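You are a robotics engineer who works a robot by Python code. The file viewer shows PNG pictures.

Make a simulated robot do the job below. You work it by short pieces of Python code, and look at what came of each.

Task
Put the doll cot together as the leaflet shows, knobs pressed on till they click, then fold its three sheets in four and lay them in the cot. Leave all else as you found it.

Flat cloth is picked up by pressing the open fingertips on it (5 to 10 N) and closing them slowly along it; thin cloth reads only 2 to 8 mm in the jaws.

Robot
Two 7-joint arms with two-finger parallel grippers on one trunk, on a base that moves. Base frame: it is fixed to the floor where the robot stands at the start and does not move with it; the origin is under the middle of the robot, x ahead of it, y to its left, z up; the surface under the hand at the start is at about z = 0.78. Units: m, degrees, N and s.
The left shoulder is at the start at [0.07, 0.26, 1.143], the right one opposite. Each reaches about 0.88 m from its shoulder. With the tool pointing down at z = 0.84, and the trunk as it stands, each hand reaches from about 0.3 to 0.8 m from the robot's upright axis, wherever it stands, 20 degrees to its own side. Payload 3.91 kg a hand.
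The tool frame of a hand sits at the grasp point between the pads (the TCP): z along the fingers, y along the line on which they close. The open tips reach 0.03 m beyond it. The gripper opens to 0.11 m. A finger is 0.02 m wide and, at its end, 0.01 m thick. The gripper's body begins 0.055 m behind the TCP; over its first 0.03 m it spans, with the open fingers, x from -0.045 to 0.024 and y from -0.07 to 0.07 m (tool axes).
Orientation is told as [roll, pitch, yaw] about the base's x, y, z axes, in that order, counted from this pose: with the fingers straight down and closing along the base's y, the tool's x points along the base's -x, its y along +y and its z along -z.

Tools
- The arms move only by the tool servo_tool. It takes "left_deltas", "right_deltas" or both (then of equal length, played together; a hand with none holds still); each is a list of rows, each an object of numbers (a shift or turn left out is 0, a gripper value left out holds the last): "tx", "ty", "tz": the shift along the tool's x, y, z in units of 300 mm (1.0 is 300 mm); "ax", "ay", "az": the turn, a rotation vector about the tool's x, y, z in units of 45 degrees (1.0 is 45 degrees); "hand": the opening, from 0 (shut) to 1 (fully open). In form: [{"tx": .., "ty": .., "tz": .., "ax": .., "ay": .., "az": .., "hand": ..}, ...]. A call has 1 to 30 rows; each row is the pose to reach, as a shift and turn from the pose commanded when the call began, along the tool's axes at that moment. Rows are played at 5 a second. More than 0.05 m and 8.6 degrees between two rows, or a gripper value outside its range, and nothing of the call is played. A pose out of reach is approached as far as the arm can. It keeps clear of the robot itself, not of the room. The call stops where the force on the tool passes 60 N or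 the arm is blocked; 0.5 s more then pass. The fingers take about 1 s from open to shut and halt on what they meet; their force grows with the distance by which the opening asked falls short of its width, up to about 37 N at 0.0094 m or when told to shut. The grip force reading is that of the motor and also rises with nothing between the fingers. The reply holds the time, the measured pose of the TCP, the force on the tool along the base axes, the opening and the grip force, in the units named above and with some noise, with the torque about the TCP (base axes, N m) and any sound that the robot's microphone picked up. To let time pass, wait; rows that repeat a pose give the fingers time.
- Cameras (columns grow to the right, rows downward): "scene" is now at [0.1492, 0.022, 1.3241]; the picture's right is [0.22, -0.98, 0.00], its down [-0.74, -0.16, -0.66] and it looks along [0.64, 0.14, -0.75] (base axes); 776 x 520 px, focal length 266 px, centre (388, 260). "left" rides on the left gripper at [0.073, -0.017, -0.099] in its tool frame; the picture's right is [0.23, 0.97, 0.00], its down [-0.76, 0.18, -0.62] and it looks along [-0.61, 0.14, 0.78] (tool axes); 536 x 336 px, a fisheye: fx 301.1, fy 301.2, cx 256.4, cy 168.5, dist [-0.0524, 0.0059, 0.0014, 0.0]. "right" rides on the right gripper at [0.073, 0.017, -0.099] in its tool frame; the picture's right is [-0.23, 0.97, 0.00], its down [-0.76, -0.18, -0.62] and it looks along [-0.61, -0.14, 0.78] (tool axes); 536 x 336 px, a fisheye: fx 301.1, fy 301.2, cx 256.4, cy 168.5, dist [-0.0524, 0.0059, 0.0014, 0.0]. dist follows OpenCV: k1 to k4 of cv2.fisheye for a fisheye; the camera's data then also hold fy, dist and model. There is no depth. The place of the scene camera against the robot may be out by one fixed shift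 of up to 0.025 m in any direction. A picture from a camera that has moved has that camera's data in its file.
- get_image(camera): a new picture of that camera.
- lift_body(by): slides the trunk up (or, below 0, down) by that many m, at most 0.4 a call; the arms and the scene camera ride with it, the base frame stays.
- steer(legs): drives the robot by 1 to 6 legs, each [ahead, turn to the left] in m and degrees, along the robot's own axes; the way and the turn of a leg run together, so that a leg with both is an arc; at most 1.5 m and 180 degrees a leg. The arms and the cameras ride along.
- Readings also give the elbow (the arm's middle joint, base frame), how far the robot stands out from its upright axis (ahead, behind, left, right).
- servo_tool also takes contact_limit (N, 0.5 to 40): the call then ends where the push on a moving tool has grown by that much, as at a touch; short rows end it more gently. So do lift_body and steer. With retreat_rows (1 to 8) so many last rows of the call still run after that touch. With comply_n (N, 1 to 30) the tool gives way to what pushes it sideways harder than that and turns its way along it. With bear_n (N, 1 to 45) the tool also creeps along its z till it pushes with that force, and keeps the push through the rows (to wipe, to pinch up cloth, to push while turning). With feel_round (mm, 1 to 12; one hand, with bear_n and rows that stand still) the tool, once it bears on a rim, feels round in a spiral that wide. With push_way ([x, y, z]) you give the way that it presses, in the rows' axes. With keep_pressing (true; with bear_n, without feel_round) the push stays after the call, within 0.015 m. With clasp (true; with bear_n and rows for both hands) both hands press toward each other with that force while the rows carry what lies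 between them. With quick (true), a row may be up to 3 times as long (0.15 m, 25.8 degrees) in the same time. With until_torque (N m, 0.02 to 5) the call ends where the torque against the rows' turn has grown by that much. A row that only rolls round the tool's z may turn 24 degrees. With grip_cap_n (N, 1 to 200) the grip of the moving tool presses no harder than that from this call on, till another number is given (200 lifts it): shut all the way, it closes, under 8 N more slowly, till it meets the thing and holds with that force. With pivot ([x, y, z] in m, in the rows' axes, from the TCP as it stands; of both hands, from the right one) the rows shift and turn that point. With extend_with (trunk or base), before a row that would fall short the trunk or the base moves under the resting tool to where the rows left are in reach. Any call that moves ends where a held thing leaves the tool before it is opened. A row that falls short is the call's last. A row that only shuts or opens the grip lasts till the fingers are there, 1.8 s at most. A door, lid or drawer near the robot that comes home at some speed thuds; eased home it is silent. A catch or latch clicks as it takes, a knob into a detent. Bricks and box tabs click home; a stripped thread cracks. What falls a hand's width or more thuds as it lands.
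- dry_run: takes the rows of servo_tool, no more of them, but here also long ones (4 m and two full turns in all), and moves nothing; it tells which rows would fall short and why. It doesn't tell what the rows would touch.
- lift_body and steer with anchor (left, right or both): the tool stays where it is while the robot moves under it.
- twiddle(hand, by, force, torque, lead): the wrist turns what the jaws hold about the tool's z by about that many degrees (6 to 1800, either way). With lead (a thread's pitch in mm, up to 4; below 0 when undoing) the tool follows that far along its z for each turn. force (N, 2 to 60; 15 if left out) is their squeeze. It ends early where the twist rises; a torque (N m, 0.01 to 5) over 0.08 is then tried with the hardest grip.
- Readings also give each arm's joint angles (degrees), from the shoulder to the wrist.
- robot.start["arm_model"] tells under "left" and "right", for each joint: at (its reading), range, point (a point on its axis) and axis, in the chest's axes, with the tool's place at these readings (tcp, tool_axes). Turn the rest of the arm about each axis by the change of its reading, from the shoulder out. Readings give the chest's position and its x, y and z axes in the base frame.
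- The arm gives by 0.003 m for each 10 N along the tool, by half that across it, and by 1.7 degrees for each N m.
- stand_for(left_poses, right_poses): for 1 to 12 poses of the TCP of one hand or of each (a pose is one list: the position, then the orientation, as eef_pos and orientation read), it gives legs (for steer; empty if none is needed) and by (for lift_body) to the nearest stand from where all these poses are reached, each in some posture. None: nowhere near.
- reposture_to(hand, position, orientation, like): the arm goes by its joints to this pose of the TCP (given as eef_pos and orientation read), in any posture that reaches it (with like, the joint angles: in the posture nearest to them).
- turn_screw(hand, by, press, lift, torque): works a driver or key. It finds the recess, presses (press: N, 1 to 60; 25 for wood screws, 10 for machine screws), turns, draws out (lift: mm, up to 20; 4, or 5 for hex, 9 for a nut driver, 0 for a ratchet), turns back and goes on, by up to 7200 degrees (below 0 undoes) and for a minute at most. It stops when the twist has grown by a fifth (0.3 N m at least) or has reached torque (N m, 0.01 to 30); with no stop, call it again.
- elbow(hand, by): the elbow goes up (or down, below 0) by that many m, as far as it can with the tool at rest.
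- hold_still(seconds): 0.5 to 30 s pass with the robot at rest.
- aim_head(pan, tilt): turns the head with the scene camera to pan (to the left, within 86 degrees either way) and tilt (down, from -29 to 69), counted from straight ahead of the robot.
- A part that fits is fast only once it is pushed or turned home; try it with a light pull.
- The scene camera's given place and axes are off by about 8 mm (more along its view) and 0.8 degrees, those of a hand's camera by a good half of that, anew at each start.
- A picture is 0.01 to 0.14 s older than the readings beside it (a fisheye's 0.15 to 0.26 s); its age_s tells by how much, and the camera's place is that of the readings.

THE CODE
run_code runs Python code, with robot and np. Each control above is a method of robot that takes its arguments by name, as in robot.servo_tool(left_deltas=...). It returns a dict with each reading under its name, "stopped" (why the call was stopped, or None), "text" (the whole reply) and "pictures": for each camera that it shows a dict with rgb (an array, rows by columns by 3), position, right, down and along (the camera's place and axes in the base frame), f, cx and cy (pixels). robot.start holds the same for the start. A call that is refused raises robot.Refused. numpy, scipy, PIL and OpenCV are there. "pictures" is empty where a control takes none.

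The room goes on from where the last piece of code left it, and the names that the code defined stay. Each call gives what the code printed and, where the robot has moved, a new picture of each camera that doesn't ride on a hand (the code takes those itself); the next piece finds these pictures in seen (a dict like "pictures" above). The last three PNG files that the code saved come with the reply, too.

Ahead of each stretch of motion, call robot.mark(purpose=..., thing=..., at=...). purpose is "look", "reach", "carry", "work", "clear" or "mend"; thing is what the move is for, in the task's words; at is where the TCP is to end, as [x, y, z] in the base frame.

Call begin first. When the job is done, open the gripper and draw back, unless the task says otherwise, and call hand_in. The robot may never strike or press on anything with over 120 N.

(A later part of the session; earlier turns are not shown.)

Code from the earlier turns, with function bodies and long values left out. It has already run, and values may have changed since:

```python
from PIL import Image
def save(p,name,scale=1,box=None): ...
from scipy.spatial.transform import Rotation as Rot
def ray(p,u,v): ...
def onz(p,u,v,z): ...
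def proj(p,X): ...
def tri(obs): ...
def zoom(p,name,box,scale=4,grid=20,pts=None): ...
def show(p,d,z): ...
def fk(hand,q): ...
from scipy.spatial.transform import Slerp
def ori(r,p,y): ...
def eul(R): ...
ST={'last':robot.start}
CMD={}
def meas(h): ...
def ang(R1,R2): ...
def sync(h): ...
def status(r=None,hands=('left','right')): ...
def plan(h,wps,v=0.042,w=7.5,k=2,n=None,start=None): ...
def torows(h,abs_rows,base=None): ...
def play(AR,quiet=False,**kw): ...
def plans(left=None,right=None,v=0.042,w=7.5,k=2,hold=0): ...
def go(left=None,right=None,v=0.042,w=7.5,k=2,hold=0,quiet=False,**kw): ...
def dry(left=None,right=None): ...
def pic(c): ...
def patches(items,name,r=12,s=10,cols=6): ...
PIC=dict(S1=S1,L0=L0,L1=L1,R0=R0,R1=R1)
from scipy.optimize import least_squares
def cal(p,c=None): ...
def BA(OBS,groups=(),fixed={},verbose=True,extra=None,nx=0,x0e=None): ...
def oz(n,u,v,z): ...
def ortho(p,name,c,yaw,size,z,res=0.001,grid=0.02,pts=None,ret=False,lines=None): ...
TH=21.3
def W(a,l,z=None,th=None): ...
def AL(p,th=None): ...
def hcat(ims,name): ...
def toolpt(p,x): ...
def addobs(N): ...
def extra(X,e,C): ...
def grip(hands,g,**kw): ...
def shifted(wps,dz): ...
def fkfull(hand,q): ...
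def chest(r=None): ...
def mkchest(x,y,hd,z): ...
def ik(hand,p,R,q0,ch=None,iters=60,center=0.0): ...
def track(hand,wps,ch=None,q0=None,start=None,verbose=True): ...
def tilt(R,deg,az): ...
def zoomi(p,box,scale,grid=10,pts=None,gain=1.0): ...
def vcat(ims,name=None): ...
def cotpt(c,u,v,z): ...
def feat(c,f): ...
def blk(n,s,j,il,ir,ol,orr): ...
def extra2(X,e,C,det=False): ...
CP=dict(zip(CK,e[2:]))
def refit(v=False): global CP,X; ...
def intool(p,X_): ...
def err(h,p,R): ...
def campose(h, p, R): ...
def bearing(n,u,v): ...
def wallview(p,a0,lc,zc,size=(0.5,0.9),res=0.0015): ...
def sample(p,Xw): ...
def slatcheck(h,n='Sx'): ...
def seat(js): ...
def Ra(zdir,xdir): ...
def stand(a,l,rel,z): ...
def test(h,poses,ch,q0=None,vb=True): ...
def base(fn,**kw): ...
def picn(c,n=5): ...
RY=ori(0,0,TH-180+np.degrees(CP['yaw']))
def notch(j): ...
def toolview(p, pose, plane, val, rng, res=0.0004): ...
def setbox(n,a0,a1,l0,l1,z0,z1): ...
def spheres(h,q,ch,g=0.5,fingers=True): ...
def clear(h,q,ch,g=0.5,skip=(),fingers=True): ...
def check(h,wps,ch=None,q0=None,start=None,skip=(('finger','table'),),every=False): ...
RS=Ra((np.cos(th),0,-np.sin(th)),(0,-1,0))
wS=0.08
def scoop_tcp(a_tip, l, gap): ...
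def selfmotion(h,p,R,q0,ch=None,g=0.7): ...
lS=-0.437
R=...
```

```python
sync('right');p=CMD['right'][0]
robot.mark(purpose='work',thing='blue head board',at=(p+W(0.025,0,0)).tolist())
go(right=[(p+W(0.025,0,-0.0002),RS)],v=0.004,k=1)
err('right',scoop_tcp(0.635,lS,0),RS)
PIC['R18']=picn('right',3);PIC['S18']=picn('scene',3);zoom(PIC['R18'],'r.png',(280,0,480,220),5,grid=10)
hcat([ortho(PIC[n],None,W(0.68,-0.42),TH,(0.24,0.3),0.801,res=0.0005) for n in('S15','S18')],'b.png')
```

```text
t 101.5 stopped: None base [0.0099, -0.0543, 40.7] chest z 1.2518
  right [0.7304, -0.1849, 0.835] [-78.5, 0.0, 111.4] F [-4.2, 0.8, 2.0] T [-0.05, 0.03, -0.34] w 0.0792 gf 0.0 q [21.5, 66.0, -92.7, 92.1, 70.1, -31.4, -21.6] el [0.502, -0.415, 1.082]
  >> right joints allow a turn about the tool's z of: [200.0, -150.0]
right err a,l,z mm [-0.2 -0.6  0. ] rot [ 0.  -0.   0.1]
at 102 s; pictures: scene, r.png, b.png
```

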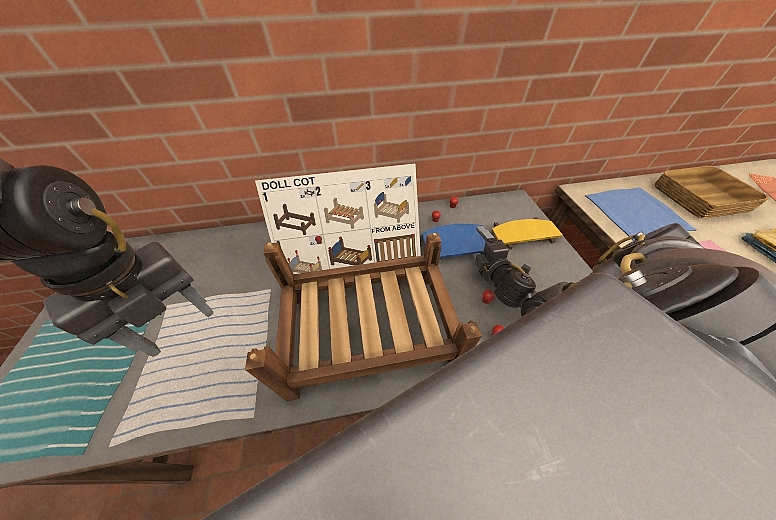

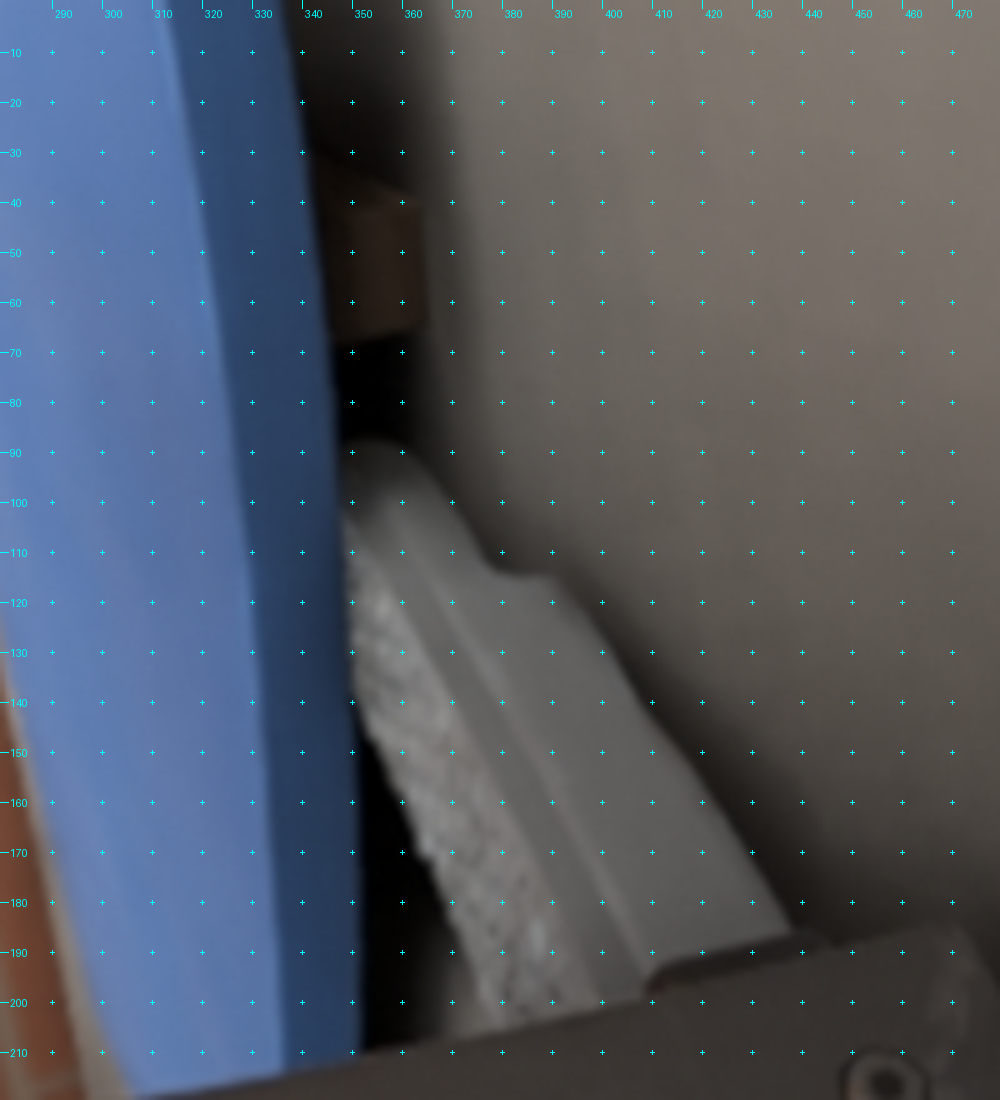

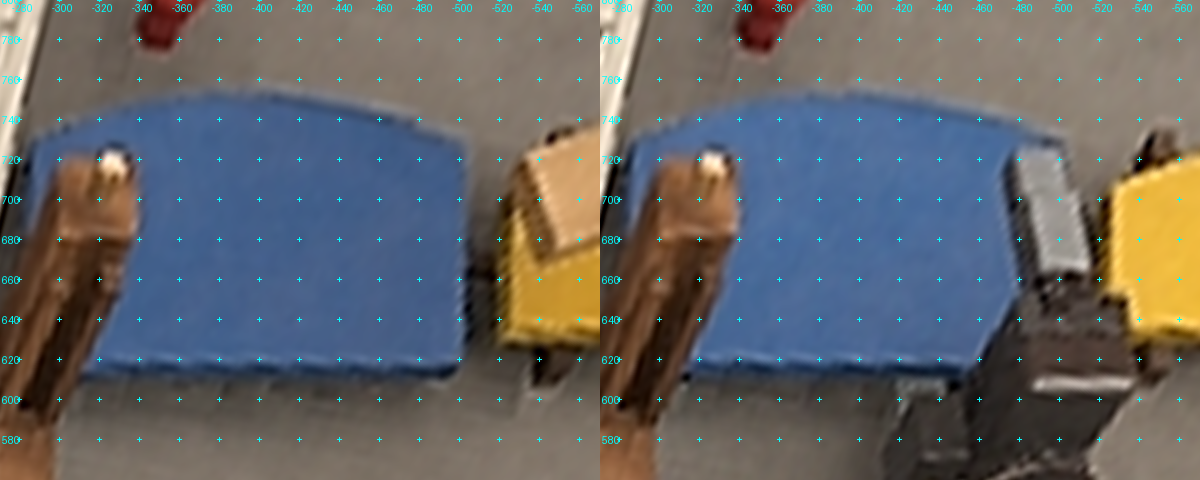

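```python
p=CMD['right'][0].copy();p1=p+W(0.005,0,0)
RS2=Ra((np.cos(np.radians(16)),0,-np.sin(np.radians(16))),(0,-1,0))
rows=[(p+W(0.0025,0,0),RS,0.727),(p1,RS,0.727),(p1,RS,0.727)]
sl=Slerp([0,1],Rot.from_matrix([RS,RS2]))
for t in np.linspace(0.1,1,10): rows.append((p1+W(0.001*t,0,0.002*t),sl(t).as_matrix(),0.727*(1-t)))
rows+=[rows[-1]]*3
play({'right':rows},grip_cap_n=200)
PIC['R19']=picn('right',3);PIC['S19']=picn('scene',3);save(PIC['R19'],'r.png',2.5);zoom(PIC['S19'],'s.png',(400,180,620,350),5,grid=0)
```

```text
t 104.8 stopped: None base [0.0099, -0.0543, 40.7] chest z 1.2517
  right [0.7366, -0.1831, 0.836] [-73.9, -0.2, 111.3] F [-2.4, 0.7, 1.4] T [-0.12, 0.04, -0.36] w 0.0094 gf 37.6 q [23.7, 68.8, -92.0, 95.3, 62.3, -33.9, -18.4] el [0.507, -0.422, 1.1]
  >> right joints allow a turn about the tool's z of: [200.0, -160.0]
at 105 s; pictures: scene, r.png, s.png
```

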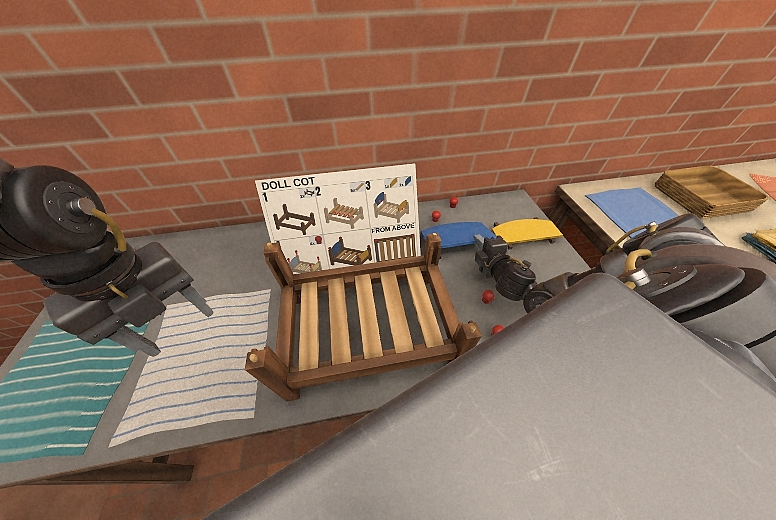

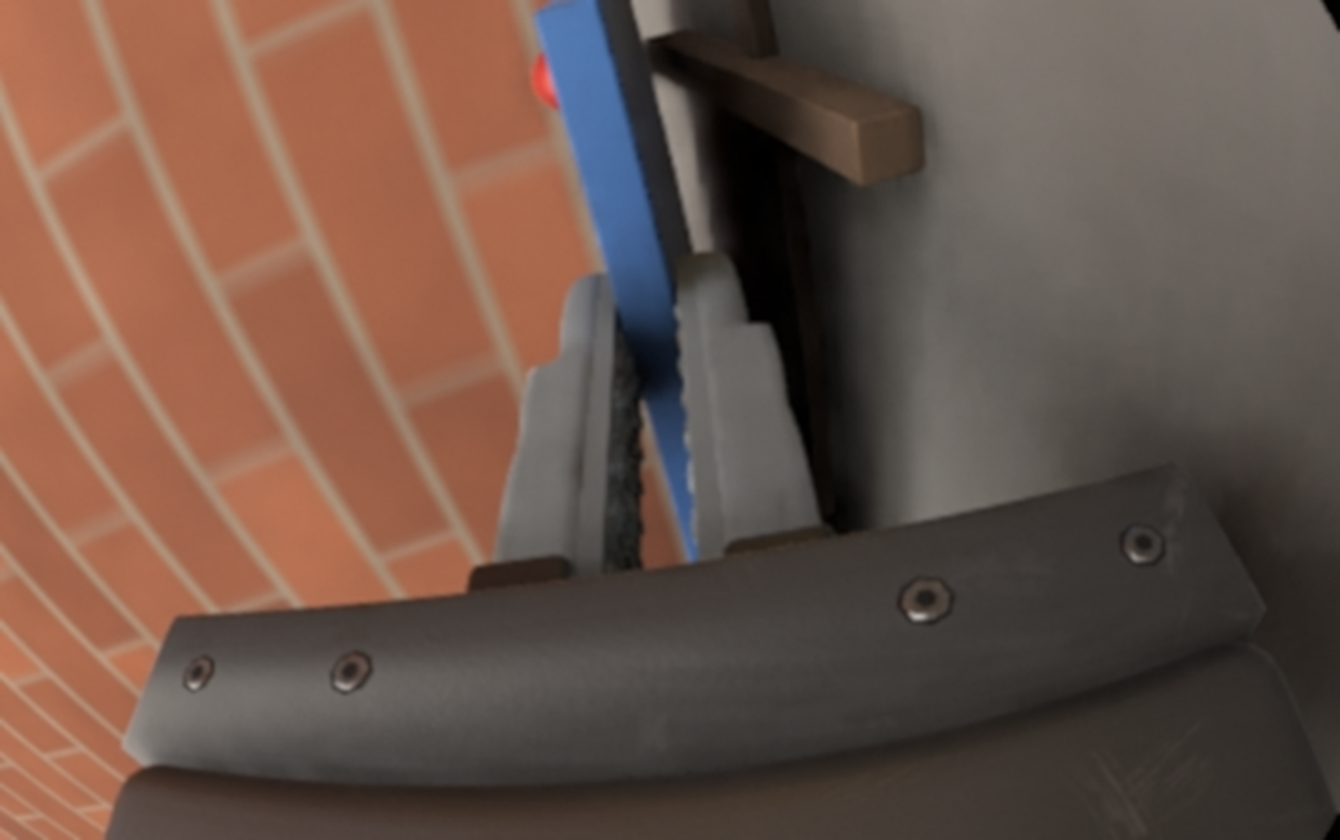

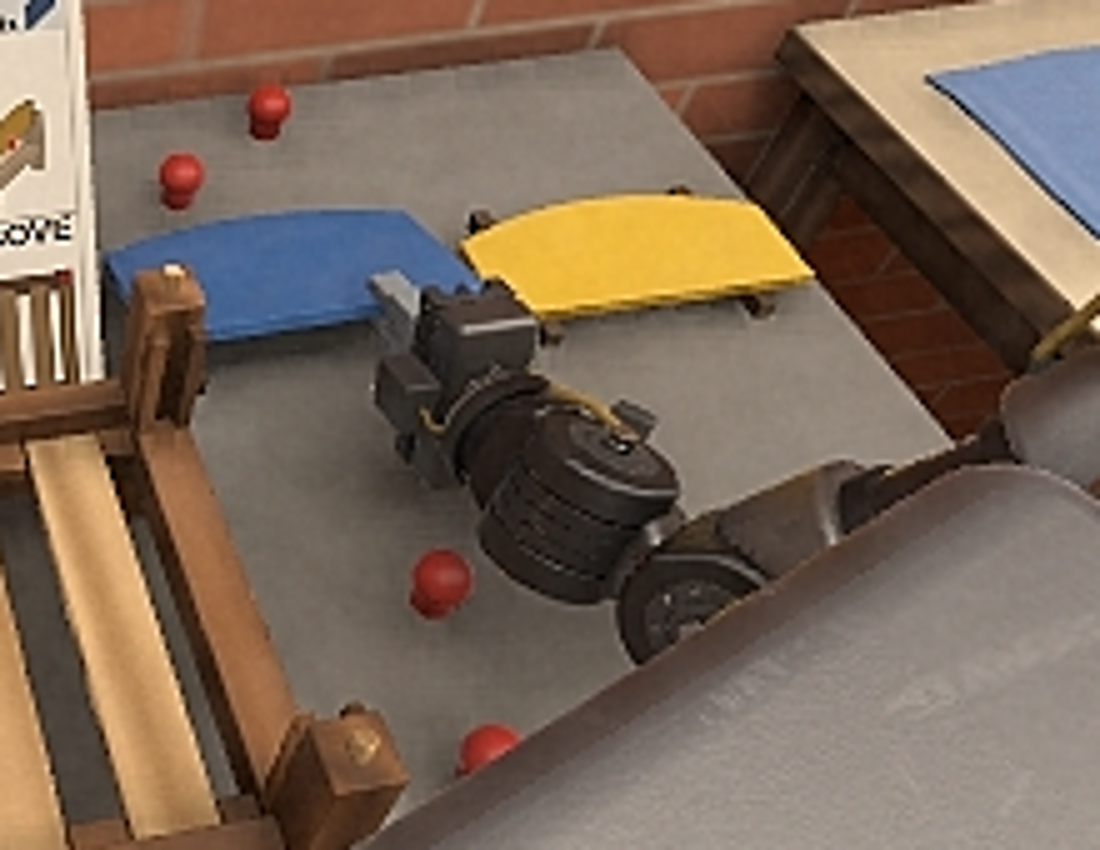

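```python
sync('right');sync('left');p=CMD['right'][0].copy()
RH=Ra((0,1,0),(1,0,0));LH=Ra((0,-1,0),(1,0,0))
R=[(p+W(0,-0.005,0.07),None,None,0.025),(W(0.61,-0.45,1.06),Ra((1,0.15,-0.05),(0,-1,0))),(W(0.57,-0.34,1.11),Ra((1,1,0),(1,-1,0))),(W(0.50,-0.16,1.11),RH)]
L=[(W(0.40,0.19,1.12),Ra((0,-0.4,-1),(1,0,0))),(W(0.456,0.07,1.11),LH,0.45)]
check('right',R);check('left',L);dry(left=L,right=R)
```

```text
right min clearance ((0.023, 'house', 'table'), 0) worst ik 0.0 end (0.087, 'house', 'FR') [ 36.  80. -58. 123.   2.  31. -21.]
left min clearance ((0.065, 'cam', 'FL'), 17) worst ik 0.0 end (0.065, 'cam', 'FL') [ 71.  29. -84.  96. -14.  41. -22.]
20 rows: every row is in reach
at 105 s; pictures: scene
```

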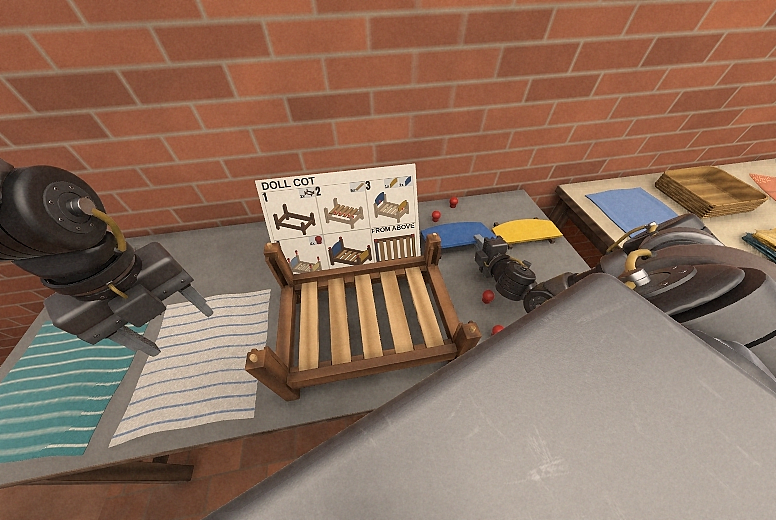

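```python
robot.mark(purpose='carry',thing='blue head board',at=W(0.50,-0.16,1.11).tolist())
go(left=L,right=R,v=0.033,w=6,k=3)
PIC['R20']=picn('right',3);PIC['L20']=picn('left',3);PIC['S20']=picn('scene',5)
hcat([Image.fromarray(PIC['L20']['rgb']).resize((804,504)),Image.fromarray(PIC['R20']['rgb']).resize((804,504))],'r.png')
ortho(PIC['S20'],'b.png',W(0.456,-0.05),TH,(0.3,0.34),meas('right')[0][2]+0.005,res=0.0004)
```

```text
t 110.3 stopped: None base [0.0099, -0.0543, 40.7] chest z 1.2508
  left [0.3993, 0.2311, 1.1101] [90.1, 0.0, -158.7] F [-2.8, 2.5, 4.2] T [0.54, 0.23, 0.22] w 0.0499 gf 0.0 q [77.4, 29.0, -95.8, 96.7, -0.2, 41.2, -16.3] el [0.049, 0.527, 1.172]
  right [0.5246, 0.0337, 1.1095] [-89.9, -0.1, -159.1] F [0.5, -1.0, -2.0] T [-0.09, -0.05, 0.08] w 0.0094 gf 36.5 q [41.9, 80.1, -64.6, 122.8, 4.0, 30.0, -21.0] el [0.529, -0.438, 1.191]
  >> left joints allow a turn about the tool's z of: [180.0, -210.0] | right joints allow a turn about the tool's z of: [190.0, -150.0]
at 110 s; pictures: scene, r.png, b.png
```

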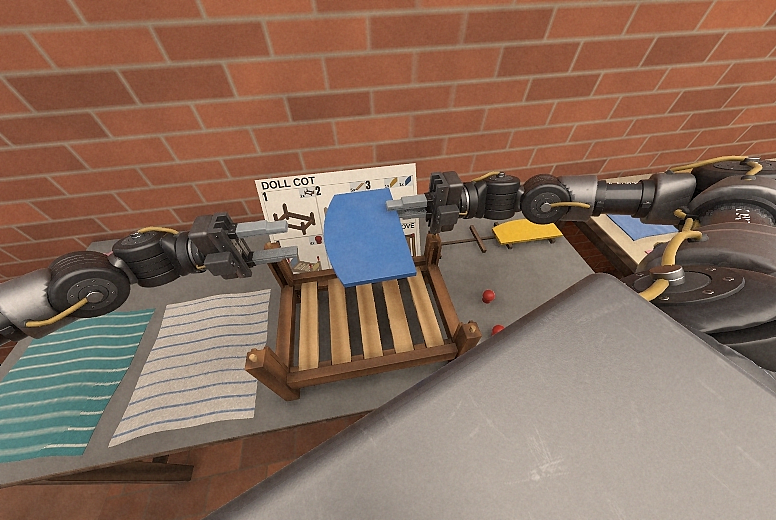

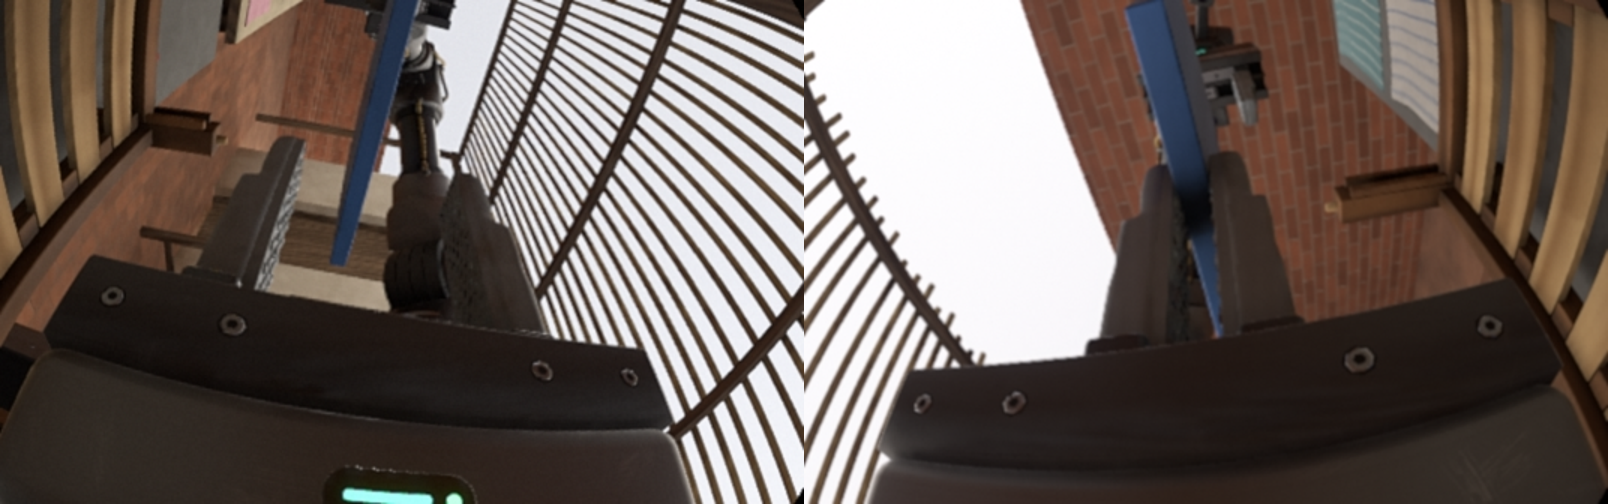

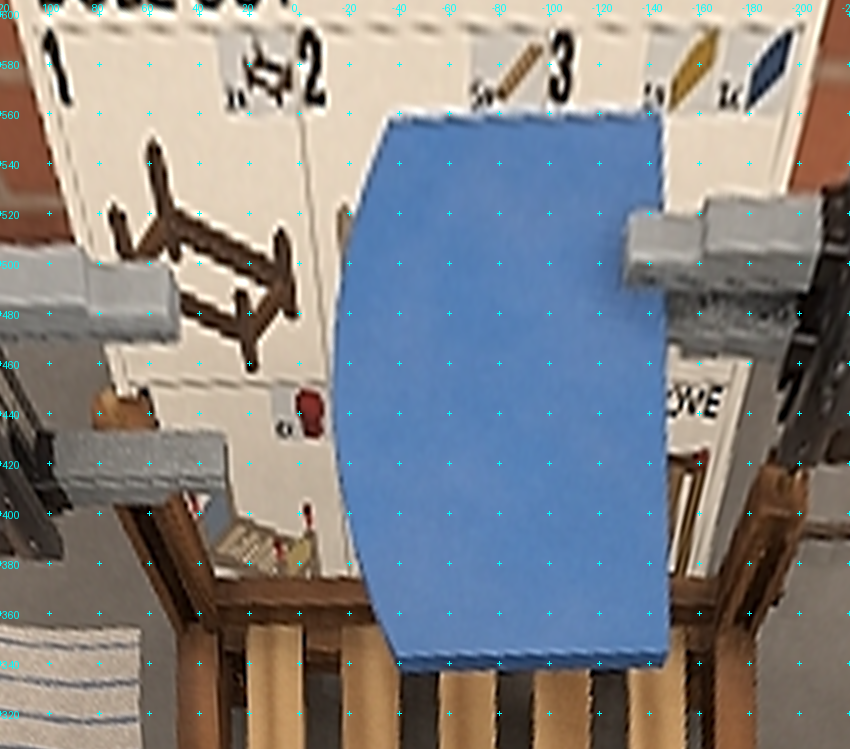

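```python
def boardpts(c,R,w=0.108,h=0.110,t=0.005):
    # c: middle of bottom edge; R columns: across, normal, up
    return {(sx,sy,k):c+R@np.array([sx*w,sy*t,h*k]) for sx in(-1,1) for sy in(-1,1) for k in(0,1)}
pR,RR_=meas('right')
Rb=np.array([RR_[:,0],RR_[:,1],RR_[:,2]]).T;cb=pR+RR_@np.array([-0.0475,0,0.0135])
it=[]
B=boardpts(cb,Rb)
for n,keys in[('S20',[(-1,-1,0),(-1,-1,1),(1,-1,0),(1,-1,1),(-1,1,0),(-1,1,1)]),('L20',[(-1,-1,1),(-1,1,1)]),('R20',[(1,-1,0),(1,1,0)])]:
    for k in keys: it.append((f'{n}{k}',PIC[n],*proj(cal(PIC[n]),B[k])))
patches(it,'a.png',r=12,s=10,cols=5)
```

```text
at 110 s; pictures: a.png
```

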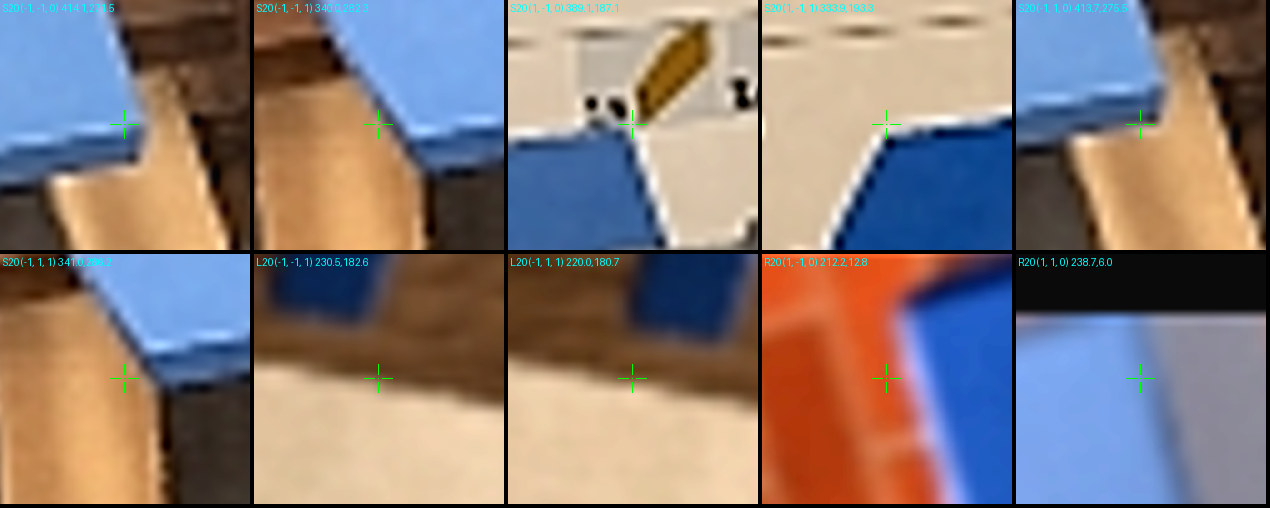

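```python
def fitboard(obs,c0,R0_,w=0.108,h=0.110,sig=(0.01,0.05),freedim=True):
    def f(x):
        Rn=R0_@Rot.from_rotvec(x[3:6]).as_matrix();B=boardpts(c0+R0_@x[:3],Rn,w+x[6],h+x[7]);r=[]
        for n,k,u,v in obs: r+=list((proj(cal(PIC[n]),B[k])-[u,v])/(0.6 if n[0]=='S' else 1.2))
        return np.concatenate([r,x[:3]/np.array(sig[0]),x[3:6]/np.array(sig[1]),x[6:]/(0.001 if freedim else 1e-5)])
    s=least_squares(f,np.zeros(8),x_scale=0.01);x=s.x
    print('shift',(x[:3]*1000).round(1),'turn',np.degrees(x[3:6]).round(2),'w,h',round(w+x[6],4),round(h+x[7],4),'res',s.fun[:-8].round(1))
    return c0+R0_@x[:3],R0_@Rot.from_rotvec(x[3:6]).as_matrix()
d=[(2.1,0.2),(3.4,1.4),(-0.3,0.2),(-0.2,1.1),(1.6,0.0),(3.8,1.2),(-1.2,-5.2),(-0.6,-5.2),(1.4,-6.5)]
keys=[('S20',k) for k in[(-1,-1,0),(-1,-1,1),(1,-1,0),(1,-1,1),(-1,1,0),(-1,1,1)]]+[('L20',(-1,-1,1)),('L20',(-1,1,1)),('R20',(1,-1,0))]
obs=[(n,k,i[2]+e[0],i[3]+e[1]) for (n,k),i,e in zip(keys,it,d)]
cb,Rb=fitboard(obs,cb,Rb)
print(AL(cb),AL(cb+Rb@[0,0,0.135]))
```

```text
shift [ 2.1  2.2 -1.6] turn [ 0.25 -1.31 -0.51] w,h 0.1081 0.1092 res [ 0.2 -0.6  0.5 -0.9 -0.5 -0.4  0.5 -1.1  0.9 -0.4 -0.4 -0.8 -1.1  1.4
 -1.5  1.4  0.5  0.3]
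[ 0.4557 -0.1469  1.1074] [ 0.4535 -0.012   1.1077]
at 110 s; pictures: none, as the robot has not moved
```

```python
sync('left')
LG=np.array([Rb[:,0],-Rb[:,1],-Rb[:,2]]).T;print(np.linalg.det(LG),eul(LG))
pg=cb+Rb@[0,0,0.130]
robot.mark(purpose='reach',thing='blue head board',at=pg.tolist())
go(left=[(pg+Rb@[0,0,0.045],LG),(pg,LG)],v=0.025,k=1.5);err('left',pg,LG)
grip(['left'],0.0,grip_cap_n=200);status(hands=['right'])
PIC['S21']=picn('scene',5);PIC['L21']=picn('left',2)
ortho(PIC['S21'],'b.png',W(0.456,-0.05),TH,(0.3,0.34),cb[2]+0.005,res=0.0004)
```

```text
1.0 [  89.857     0.406  -157.7932]
t 111.8 stopped: None base [0.0099, -0.0543, 40.7] chest z 1.251
  left [0.4286, 0.1486, 1.107] [89.8, 0.6, -157.9] F [-3.2, 2.5, 4.2] T [0.53, 0.23, 0.26] w 0.0499 gf 0.0 q [76.6, 19.6, -96.5, 97.9, 0.9, 29.5, -16.9] el [0.102, 0.495, 1.163]
  >> left joints allow a turn about the tool's z of: [170.0, -210.0]
left err a,l,z mm [-0.3 -0.3 -0.7] rot [ 0.13 -0.16 -0.11]
t 112.8 stopped: None base [0.0099, -0.0543, 40.7] chest z 1.251
  left [0.4284, 0.1485, 1.1081] [90.2, 0.5, -157.8] F [-2.1, 2.4, 6.5] T [0.33, 0.19, 0.28] w 0.0097 gf 37.0 q [76.4, 19.6, -96.3, 98.0, 1.1, 29.5, -16.8] el [0.102, 0.495, 1.161]
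  >> left joints allow a turn about the tool's z of: [170.0, -210.0]
t 112.8 stopped: None base [0.0099, -0.0543, 40.7] chest z 1.251
  right [0.5241, 0.0338, 1.1095] [-89.8, 0.1, -159.0] F [-0.4, -0.9, -4.2] T [-0.11, -0.2, 0.12] w 0.0094 gf 37.0 q [42.0, 80.1, -64.5, 122.9, 3.8, 29.9, -21.3] el [0.53, -0.438, 1.191]
  >> left joints allow a turn about the tool's z of: [170.0, -210.0]
at 113 s; pictures: scene, b.png
```

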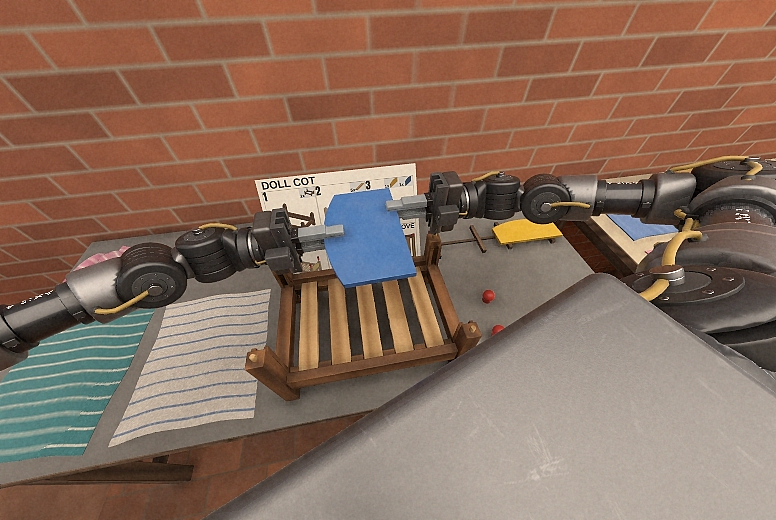

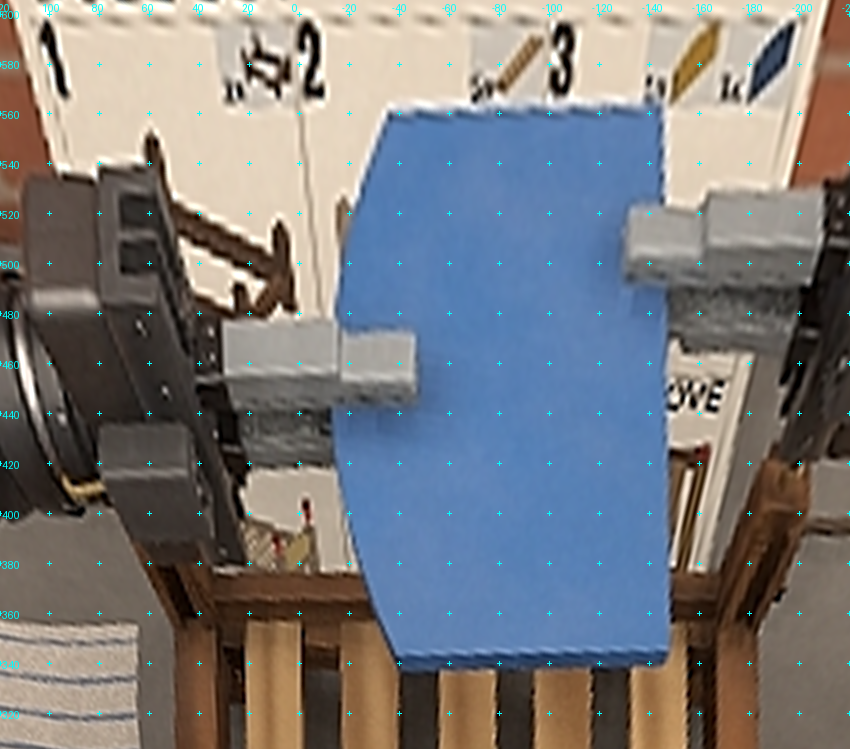

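```python
pL,RL_=meas('left');cB=RL_.T@(cb-pL);cB[1]=0
a_=np.arctan2((RL_.T@Rb[:,2])[0],-(RL_.T@Rb[:,2])[2]);print(cB,np.degrees(a_))
RB=np.array([[np.cos(a_),0,np.sin(a_)],[0,-1,0],[np.sin(a_),0,-np.cos(a_)]]).T  # board axes in the tool
print(RB,RL_.T@Rb)
Rgoal=np.array([[*W(np.cos(CP['yaw']),np.sin(CP['yaw'])),0],[*W(-np.sin(CP['yaw']),np.cos(CP['yaw'])),0],[0,0,1]]).T
def boardtool(e,zb):
    Rt=Rgoal@RB.T;return cotpt(CP,0,e*CP['Ll'],zb)-Rt@cB,Rt
robot.mark(purpose='clear',thing='blue head board',at=W(0.50,-0.20,1.11).tolist())
sync('right');sync('left');grip(['right'],0.4,quiet=True)
go(right=[(W(0.50,-0.20,1.11),None,0.7)],v=0.04,k=1,quiet=True)
pt,Rt=boardtool(1,1.018)
L=[(W(0.44,0.06,1.165),Ra((0,-0.6,-0.8),(1,0,0))),(pt+[0,0,0.012],Rt),(pt,Rt)]
check('left',L);dry(left=L)
robot.mark(purpose='carry',thing='blue head board',at=boardtool(1,0.881)[0].tolist())
go(left=L,v=0.03,w=6.5);err('left',pt,Rt)
PIC['R22']=picn('right',4);PIC['L22']=picn('left',4);PIC['S22']=picn('scene',6)
hcat([Image.fromarray(PIC['L22']['rgb']).resize((804,504)),Image.fromarray(PIC['R22']['rgb']).resize((804,504))],'r.png')
zoom(PIC['S22'],'s.png',(190,170,350,410),5,grid=0)
```

```text
[0.0006 0.     0.1297] -0.006573670677292736
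[[ 1.      0.     -0.0001]
 [ 0.     -1.      0.    ]
 [-0.0001  0.     -1.    ]] [[ 1.     -0.0016 -0.0001]
 [-0.0016 -1.      0.006 ]
 [-0.0001 -0.006  -1.    ]]
left min clearance ((0.059, 'cam', 'FL'), 0) worst ik 0.0 end (0.152, 'finger', 'NL') [ 127.    2. -111.  100.  -64.   33.  -11.]
15 rows: every row is in reach
t 118.4 stopped: None base [0.0099, -0.0543, 40.7] chest z 1.2514
  left [0.3568, 0.2711, 1.1482] [-0.5, 0.1, -158.6] F [0.0, -0.1, -1.4] T [0.02, 0.0, 0.01] w 0.0097 gf 37.1 q [131.9, 0.2, -118.6, 101.0, -54.6, 35.9, -8.0] el [0.134, 0.36, 1.493]
  >> left joints allow a turn about the tool's z of: [170.0, -180.0]
left err a,l,z mm [ 0.7 -0.4  0.5] rot [0.5  0.08 0.04]
at 118 s; pictures: scene, r.png, s.png
```

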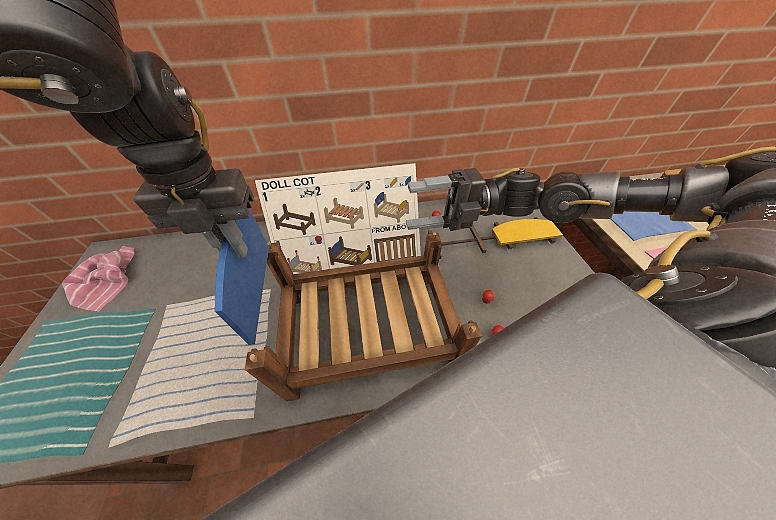

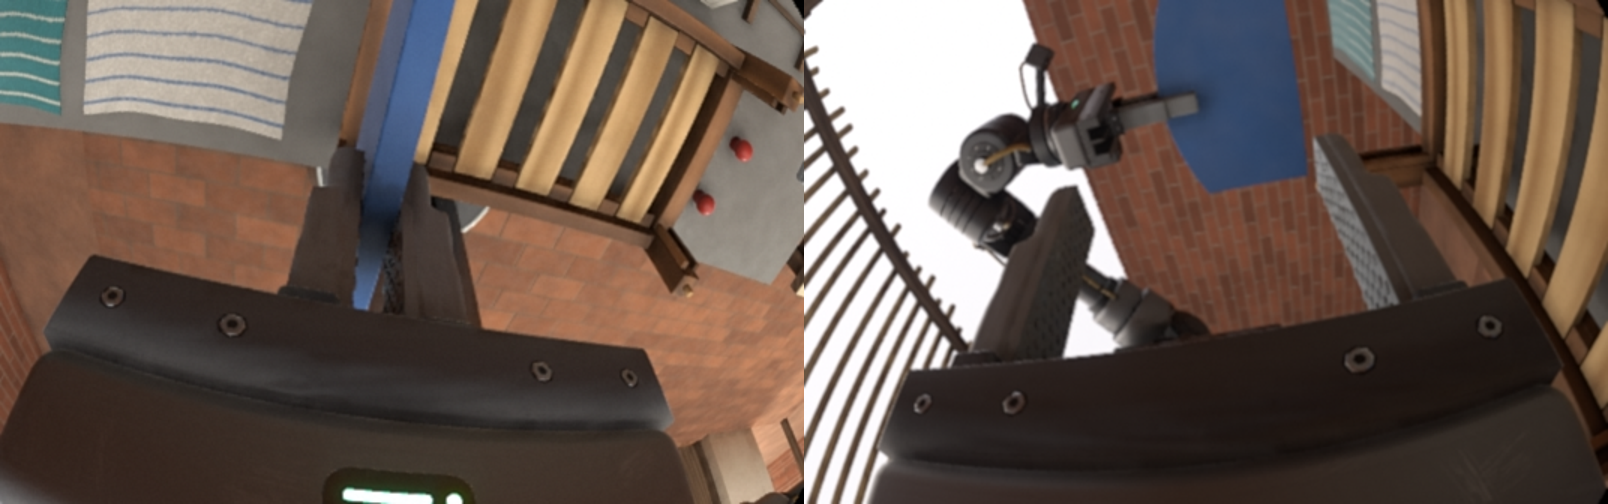

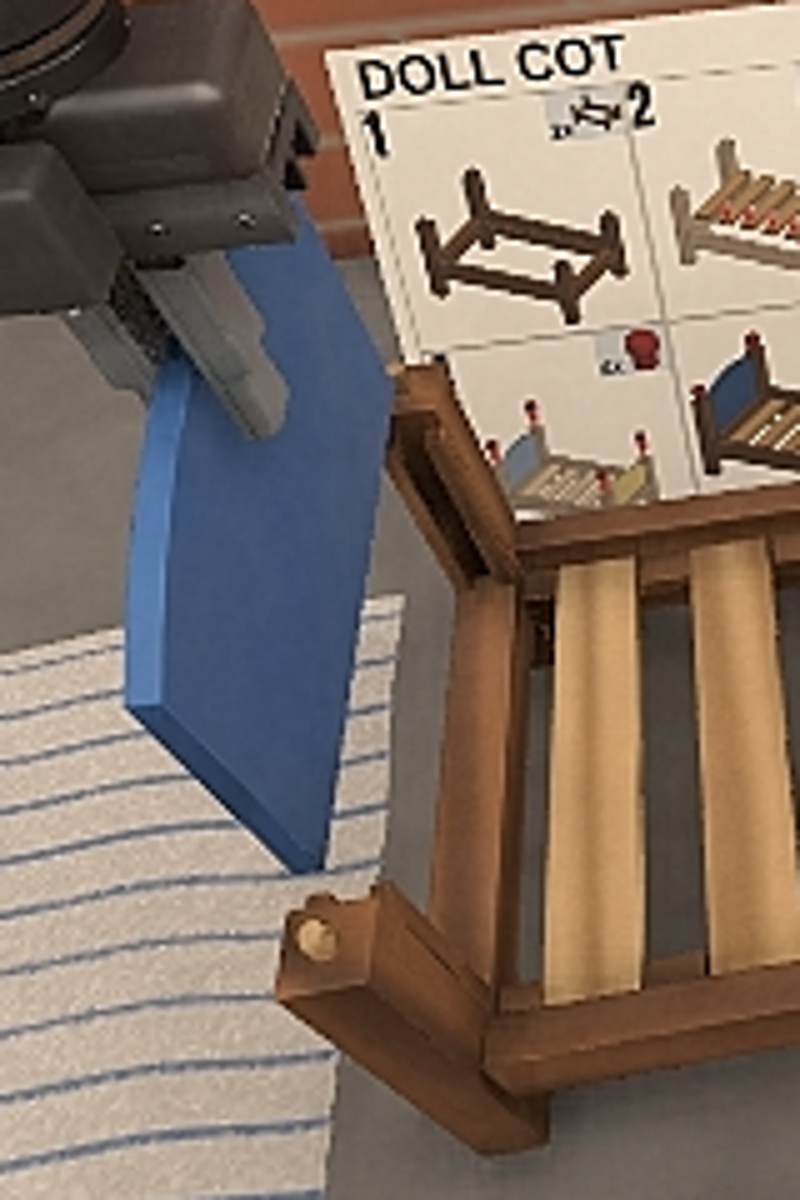

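```python
pL,RL_=meas('left');cb=pL+RL_@cB;Rb=RL_@RB
B=boardpts(cb,Rb,0.108,0.1095);it=[]
keys=[('S22',k) for k in[(-1,-1,0),(-1,1,0),(-1,-1,1),(-1,1,1),(1,-1,0)]]+[('R22',k) for k in[(-1,-1,0),(-1,-1,1)]]
for n,k in keys: it.append((f'{n}{k}',PIC[n],*proj(cal(PIC[n]),B[k])))
for f in[('t',-1,1,-1,1),('t',-1,1,-1,-1),('t',1,1,1,-1)]: it.append((str(f),PIC['S22'],*proj(cal(PIC['S22']),feat(CP,f))))
patches(it,'a.png',r=12,s=10,cols=5)
ortho(PIC['L0'],'b.png',W(0.545,0.1233),TH,(0.08,0.06),0.985,res=0.0001,grid=0.005)
print(AL(cb))
```

```text
[0.4317 0.1241 1.0185]
at 118 s; pictures: a.png, b.png
```

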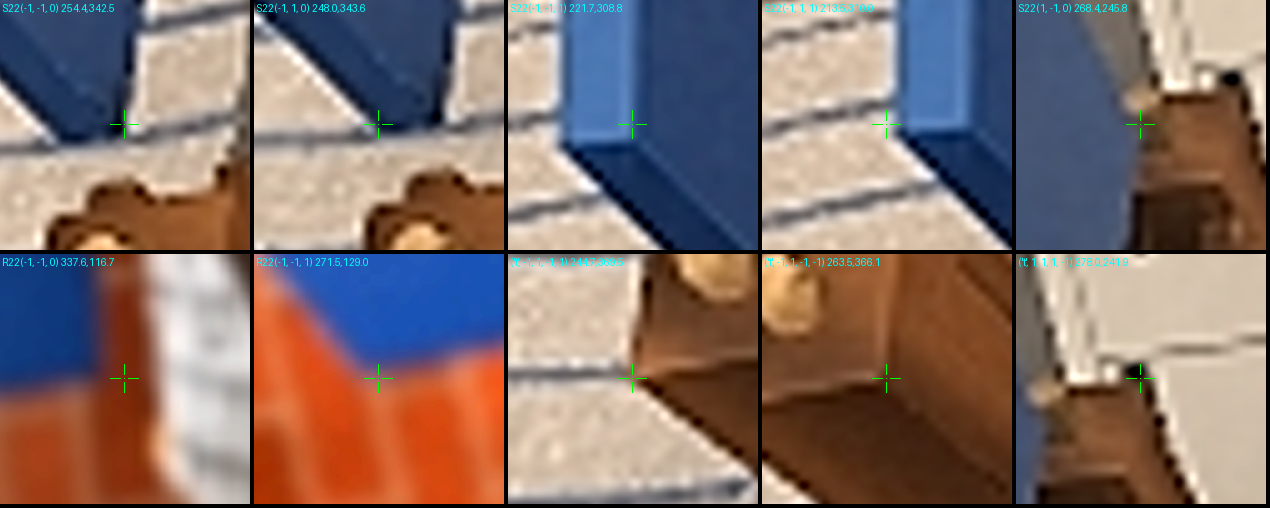

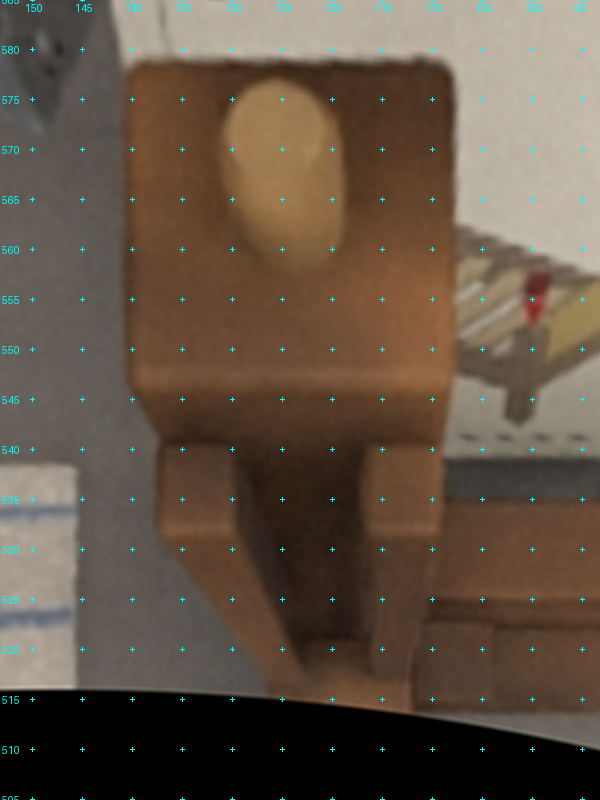

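```python
sync('left');cB=cB+np.array([-0.0008,0,0])
pt,Rt=boardtool(1,0.999)
go(left=[(pt,Rt)],v=0.01,k=1,contact_limit=4,quiet=True);err('left',pt,Rt)
if not ST['last']['stopped']:
    sync('left');pt,Rt=boardtool(1,0.876)
    go(left=[(pt,Rt)],v=0.005,k=0,contact_limit=5);err('left',boardtool(1,0.8806)[0],Rt)
PIC['R22']=picn('right',2);PIC['S22']=picn('scene',4)
zoom(PIC['S22'],'s.png',(190,200,350,410),5,grid=0);save(PIC['R22'],'r.png',2)
```

```text
left err a,l,z mm [-0.4  0.2 -0.4] rot [-0.16  0.14  0.04]
t 125.2 stopped: None base [0.0099, -0.0543, 40.7] chest z 1.2521
  left [0.3568, 0.2717, 1.0063] [0.1, -0.1, -158.6] F [-0.1, -0.2, -1.6] T [0.04, -0.03, 0.0] w 0.0097 gf 37.7 q [116.0, -2.3, -124.7, 102.5, -50.0, 18.4, -6.0] el [0.185, 0.384, 1.402]
  >> left joints allow a turn about the tool's z of: [170.0, -180.0]
left err a,l,z mm [ 0.1  0.2 -4. ] rot [-0.13  0.05  0.04]
at 125 s; pictures: scene, s.png, r.png
```

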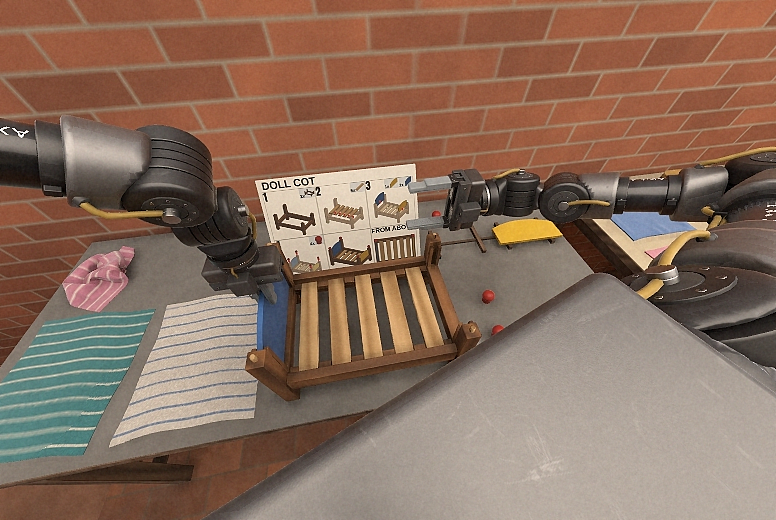

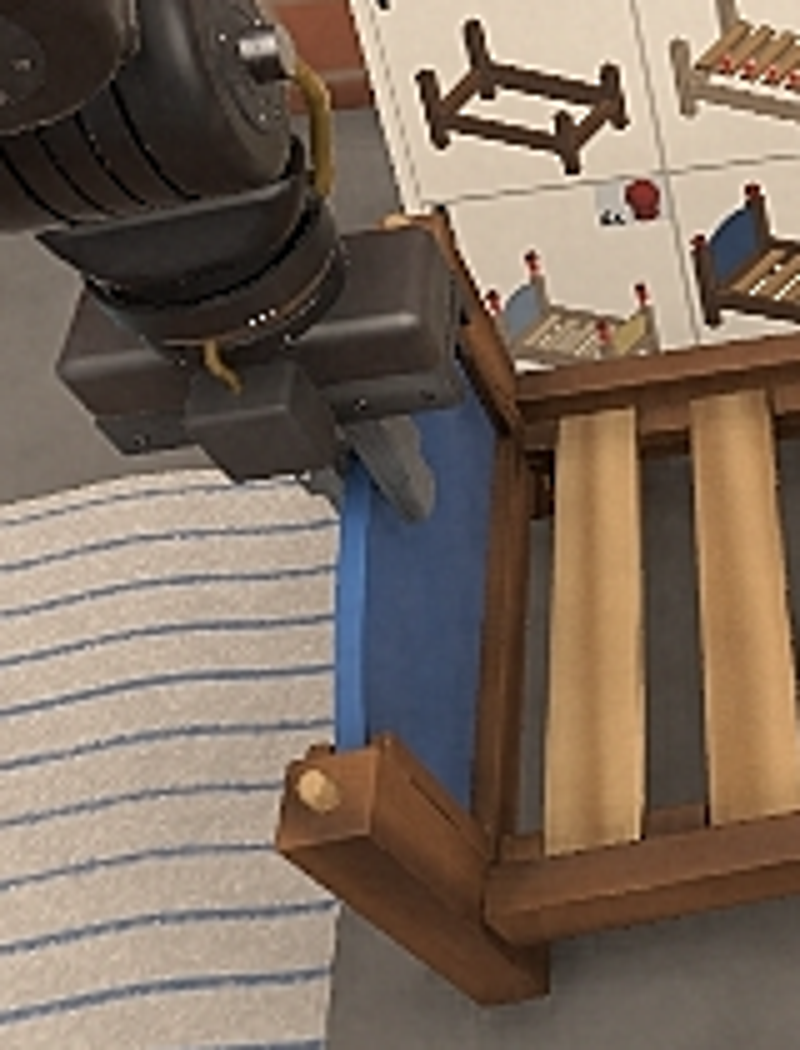

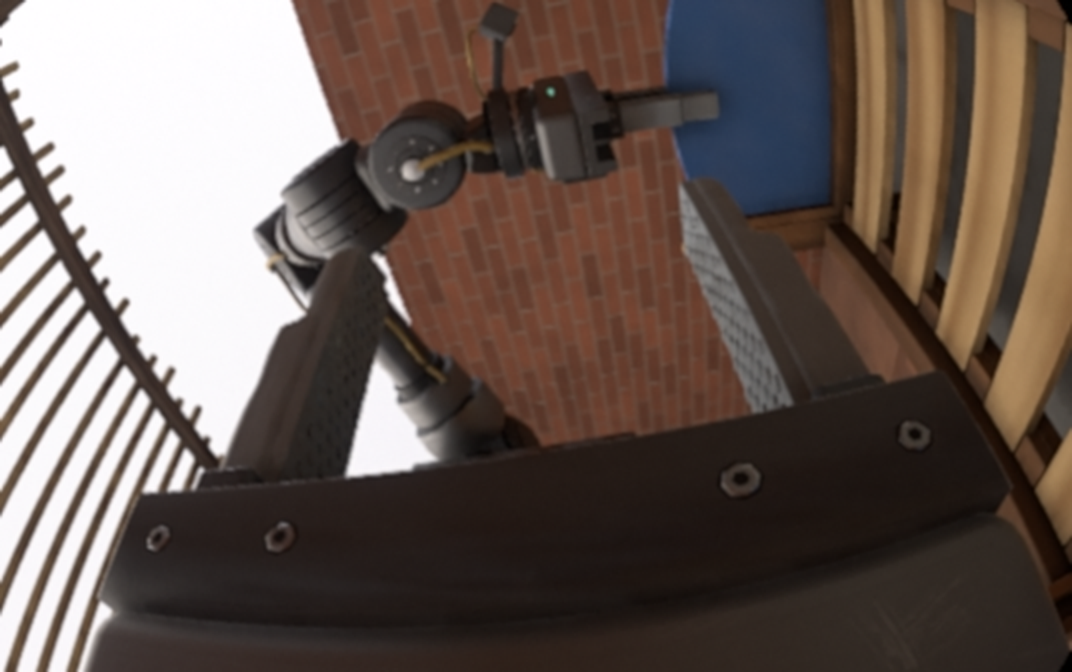

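```python
sync('left');pt,Rt=boardtool(1,0.860)
go(left=[(pt,Rt)],v=0.004,k=0,contact_limit=5);err('left',boardtool(1,0.8806)[0],Rt)
hcat([ortho(PIC[n],None,W(0.68,-0.635),TH,(0.16,0.28),0.8015,res=0.0004,grid=0.01) for n in('S22','R13')],'b.png')
```

```text
t 126.3 stopped: stopped in row 3 (left hand): the force on the tool changed by as much as was asked; the commanded pose now lies on the row's line, as far along as the tool got base [0.0099, -0.0543, 40.7] chest z 1.252
  left [0.3569, 0.2714, 1.0047] [0.0, 0.1, -158.6] F [-0.1, 0.1, -1.7] T [0.0, -0.02, 0.01] w 0.0097 gf 36.9 q [115.8, -2.4, -124.7, 102.6, -50.1, 17.9, -5.9] el [0.186, 0.384, 1.4]
  >> left joints allow a turn about the tool's z of: [170.0, -180.0] | stopped in row 3 (left hand): the force on the tool changed by as much as was asked; the commanded pose now lies on the row's line, as far along as the tool got
left err a,l,z mm [ 0.1 -0.1 -5.6] rot [ 0.04 -0.1   0.04]
at 126 s; pictures: scene, b.png
```

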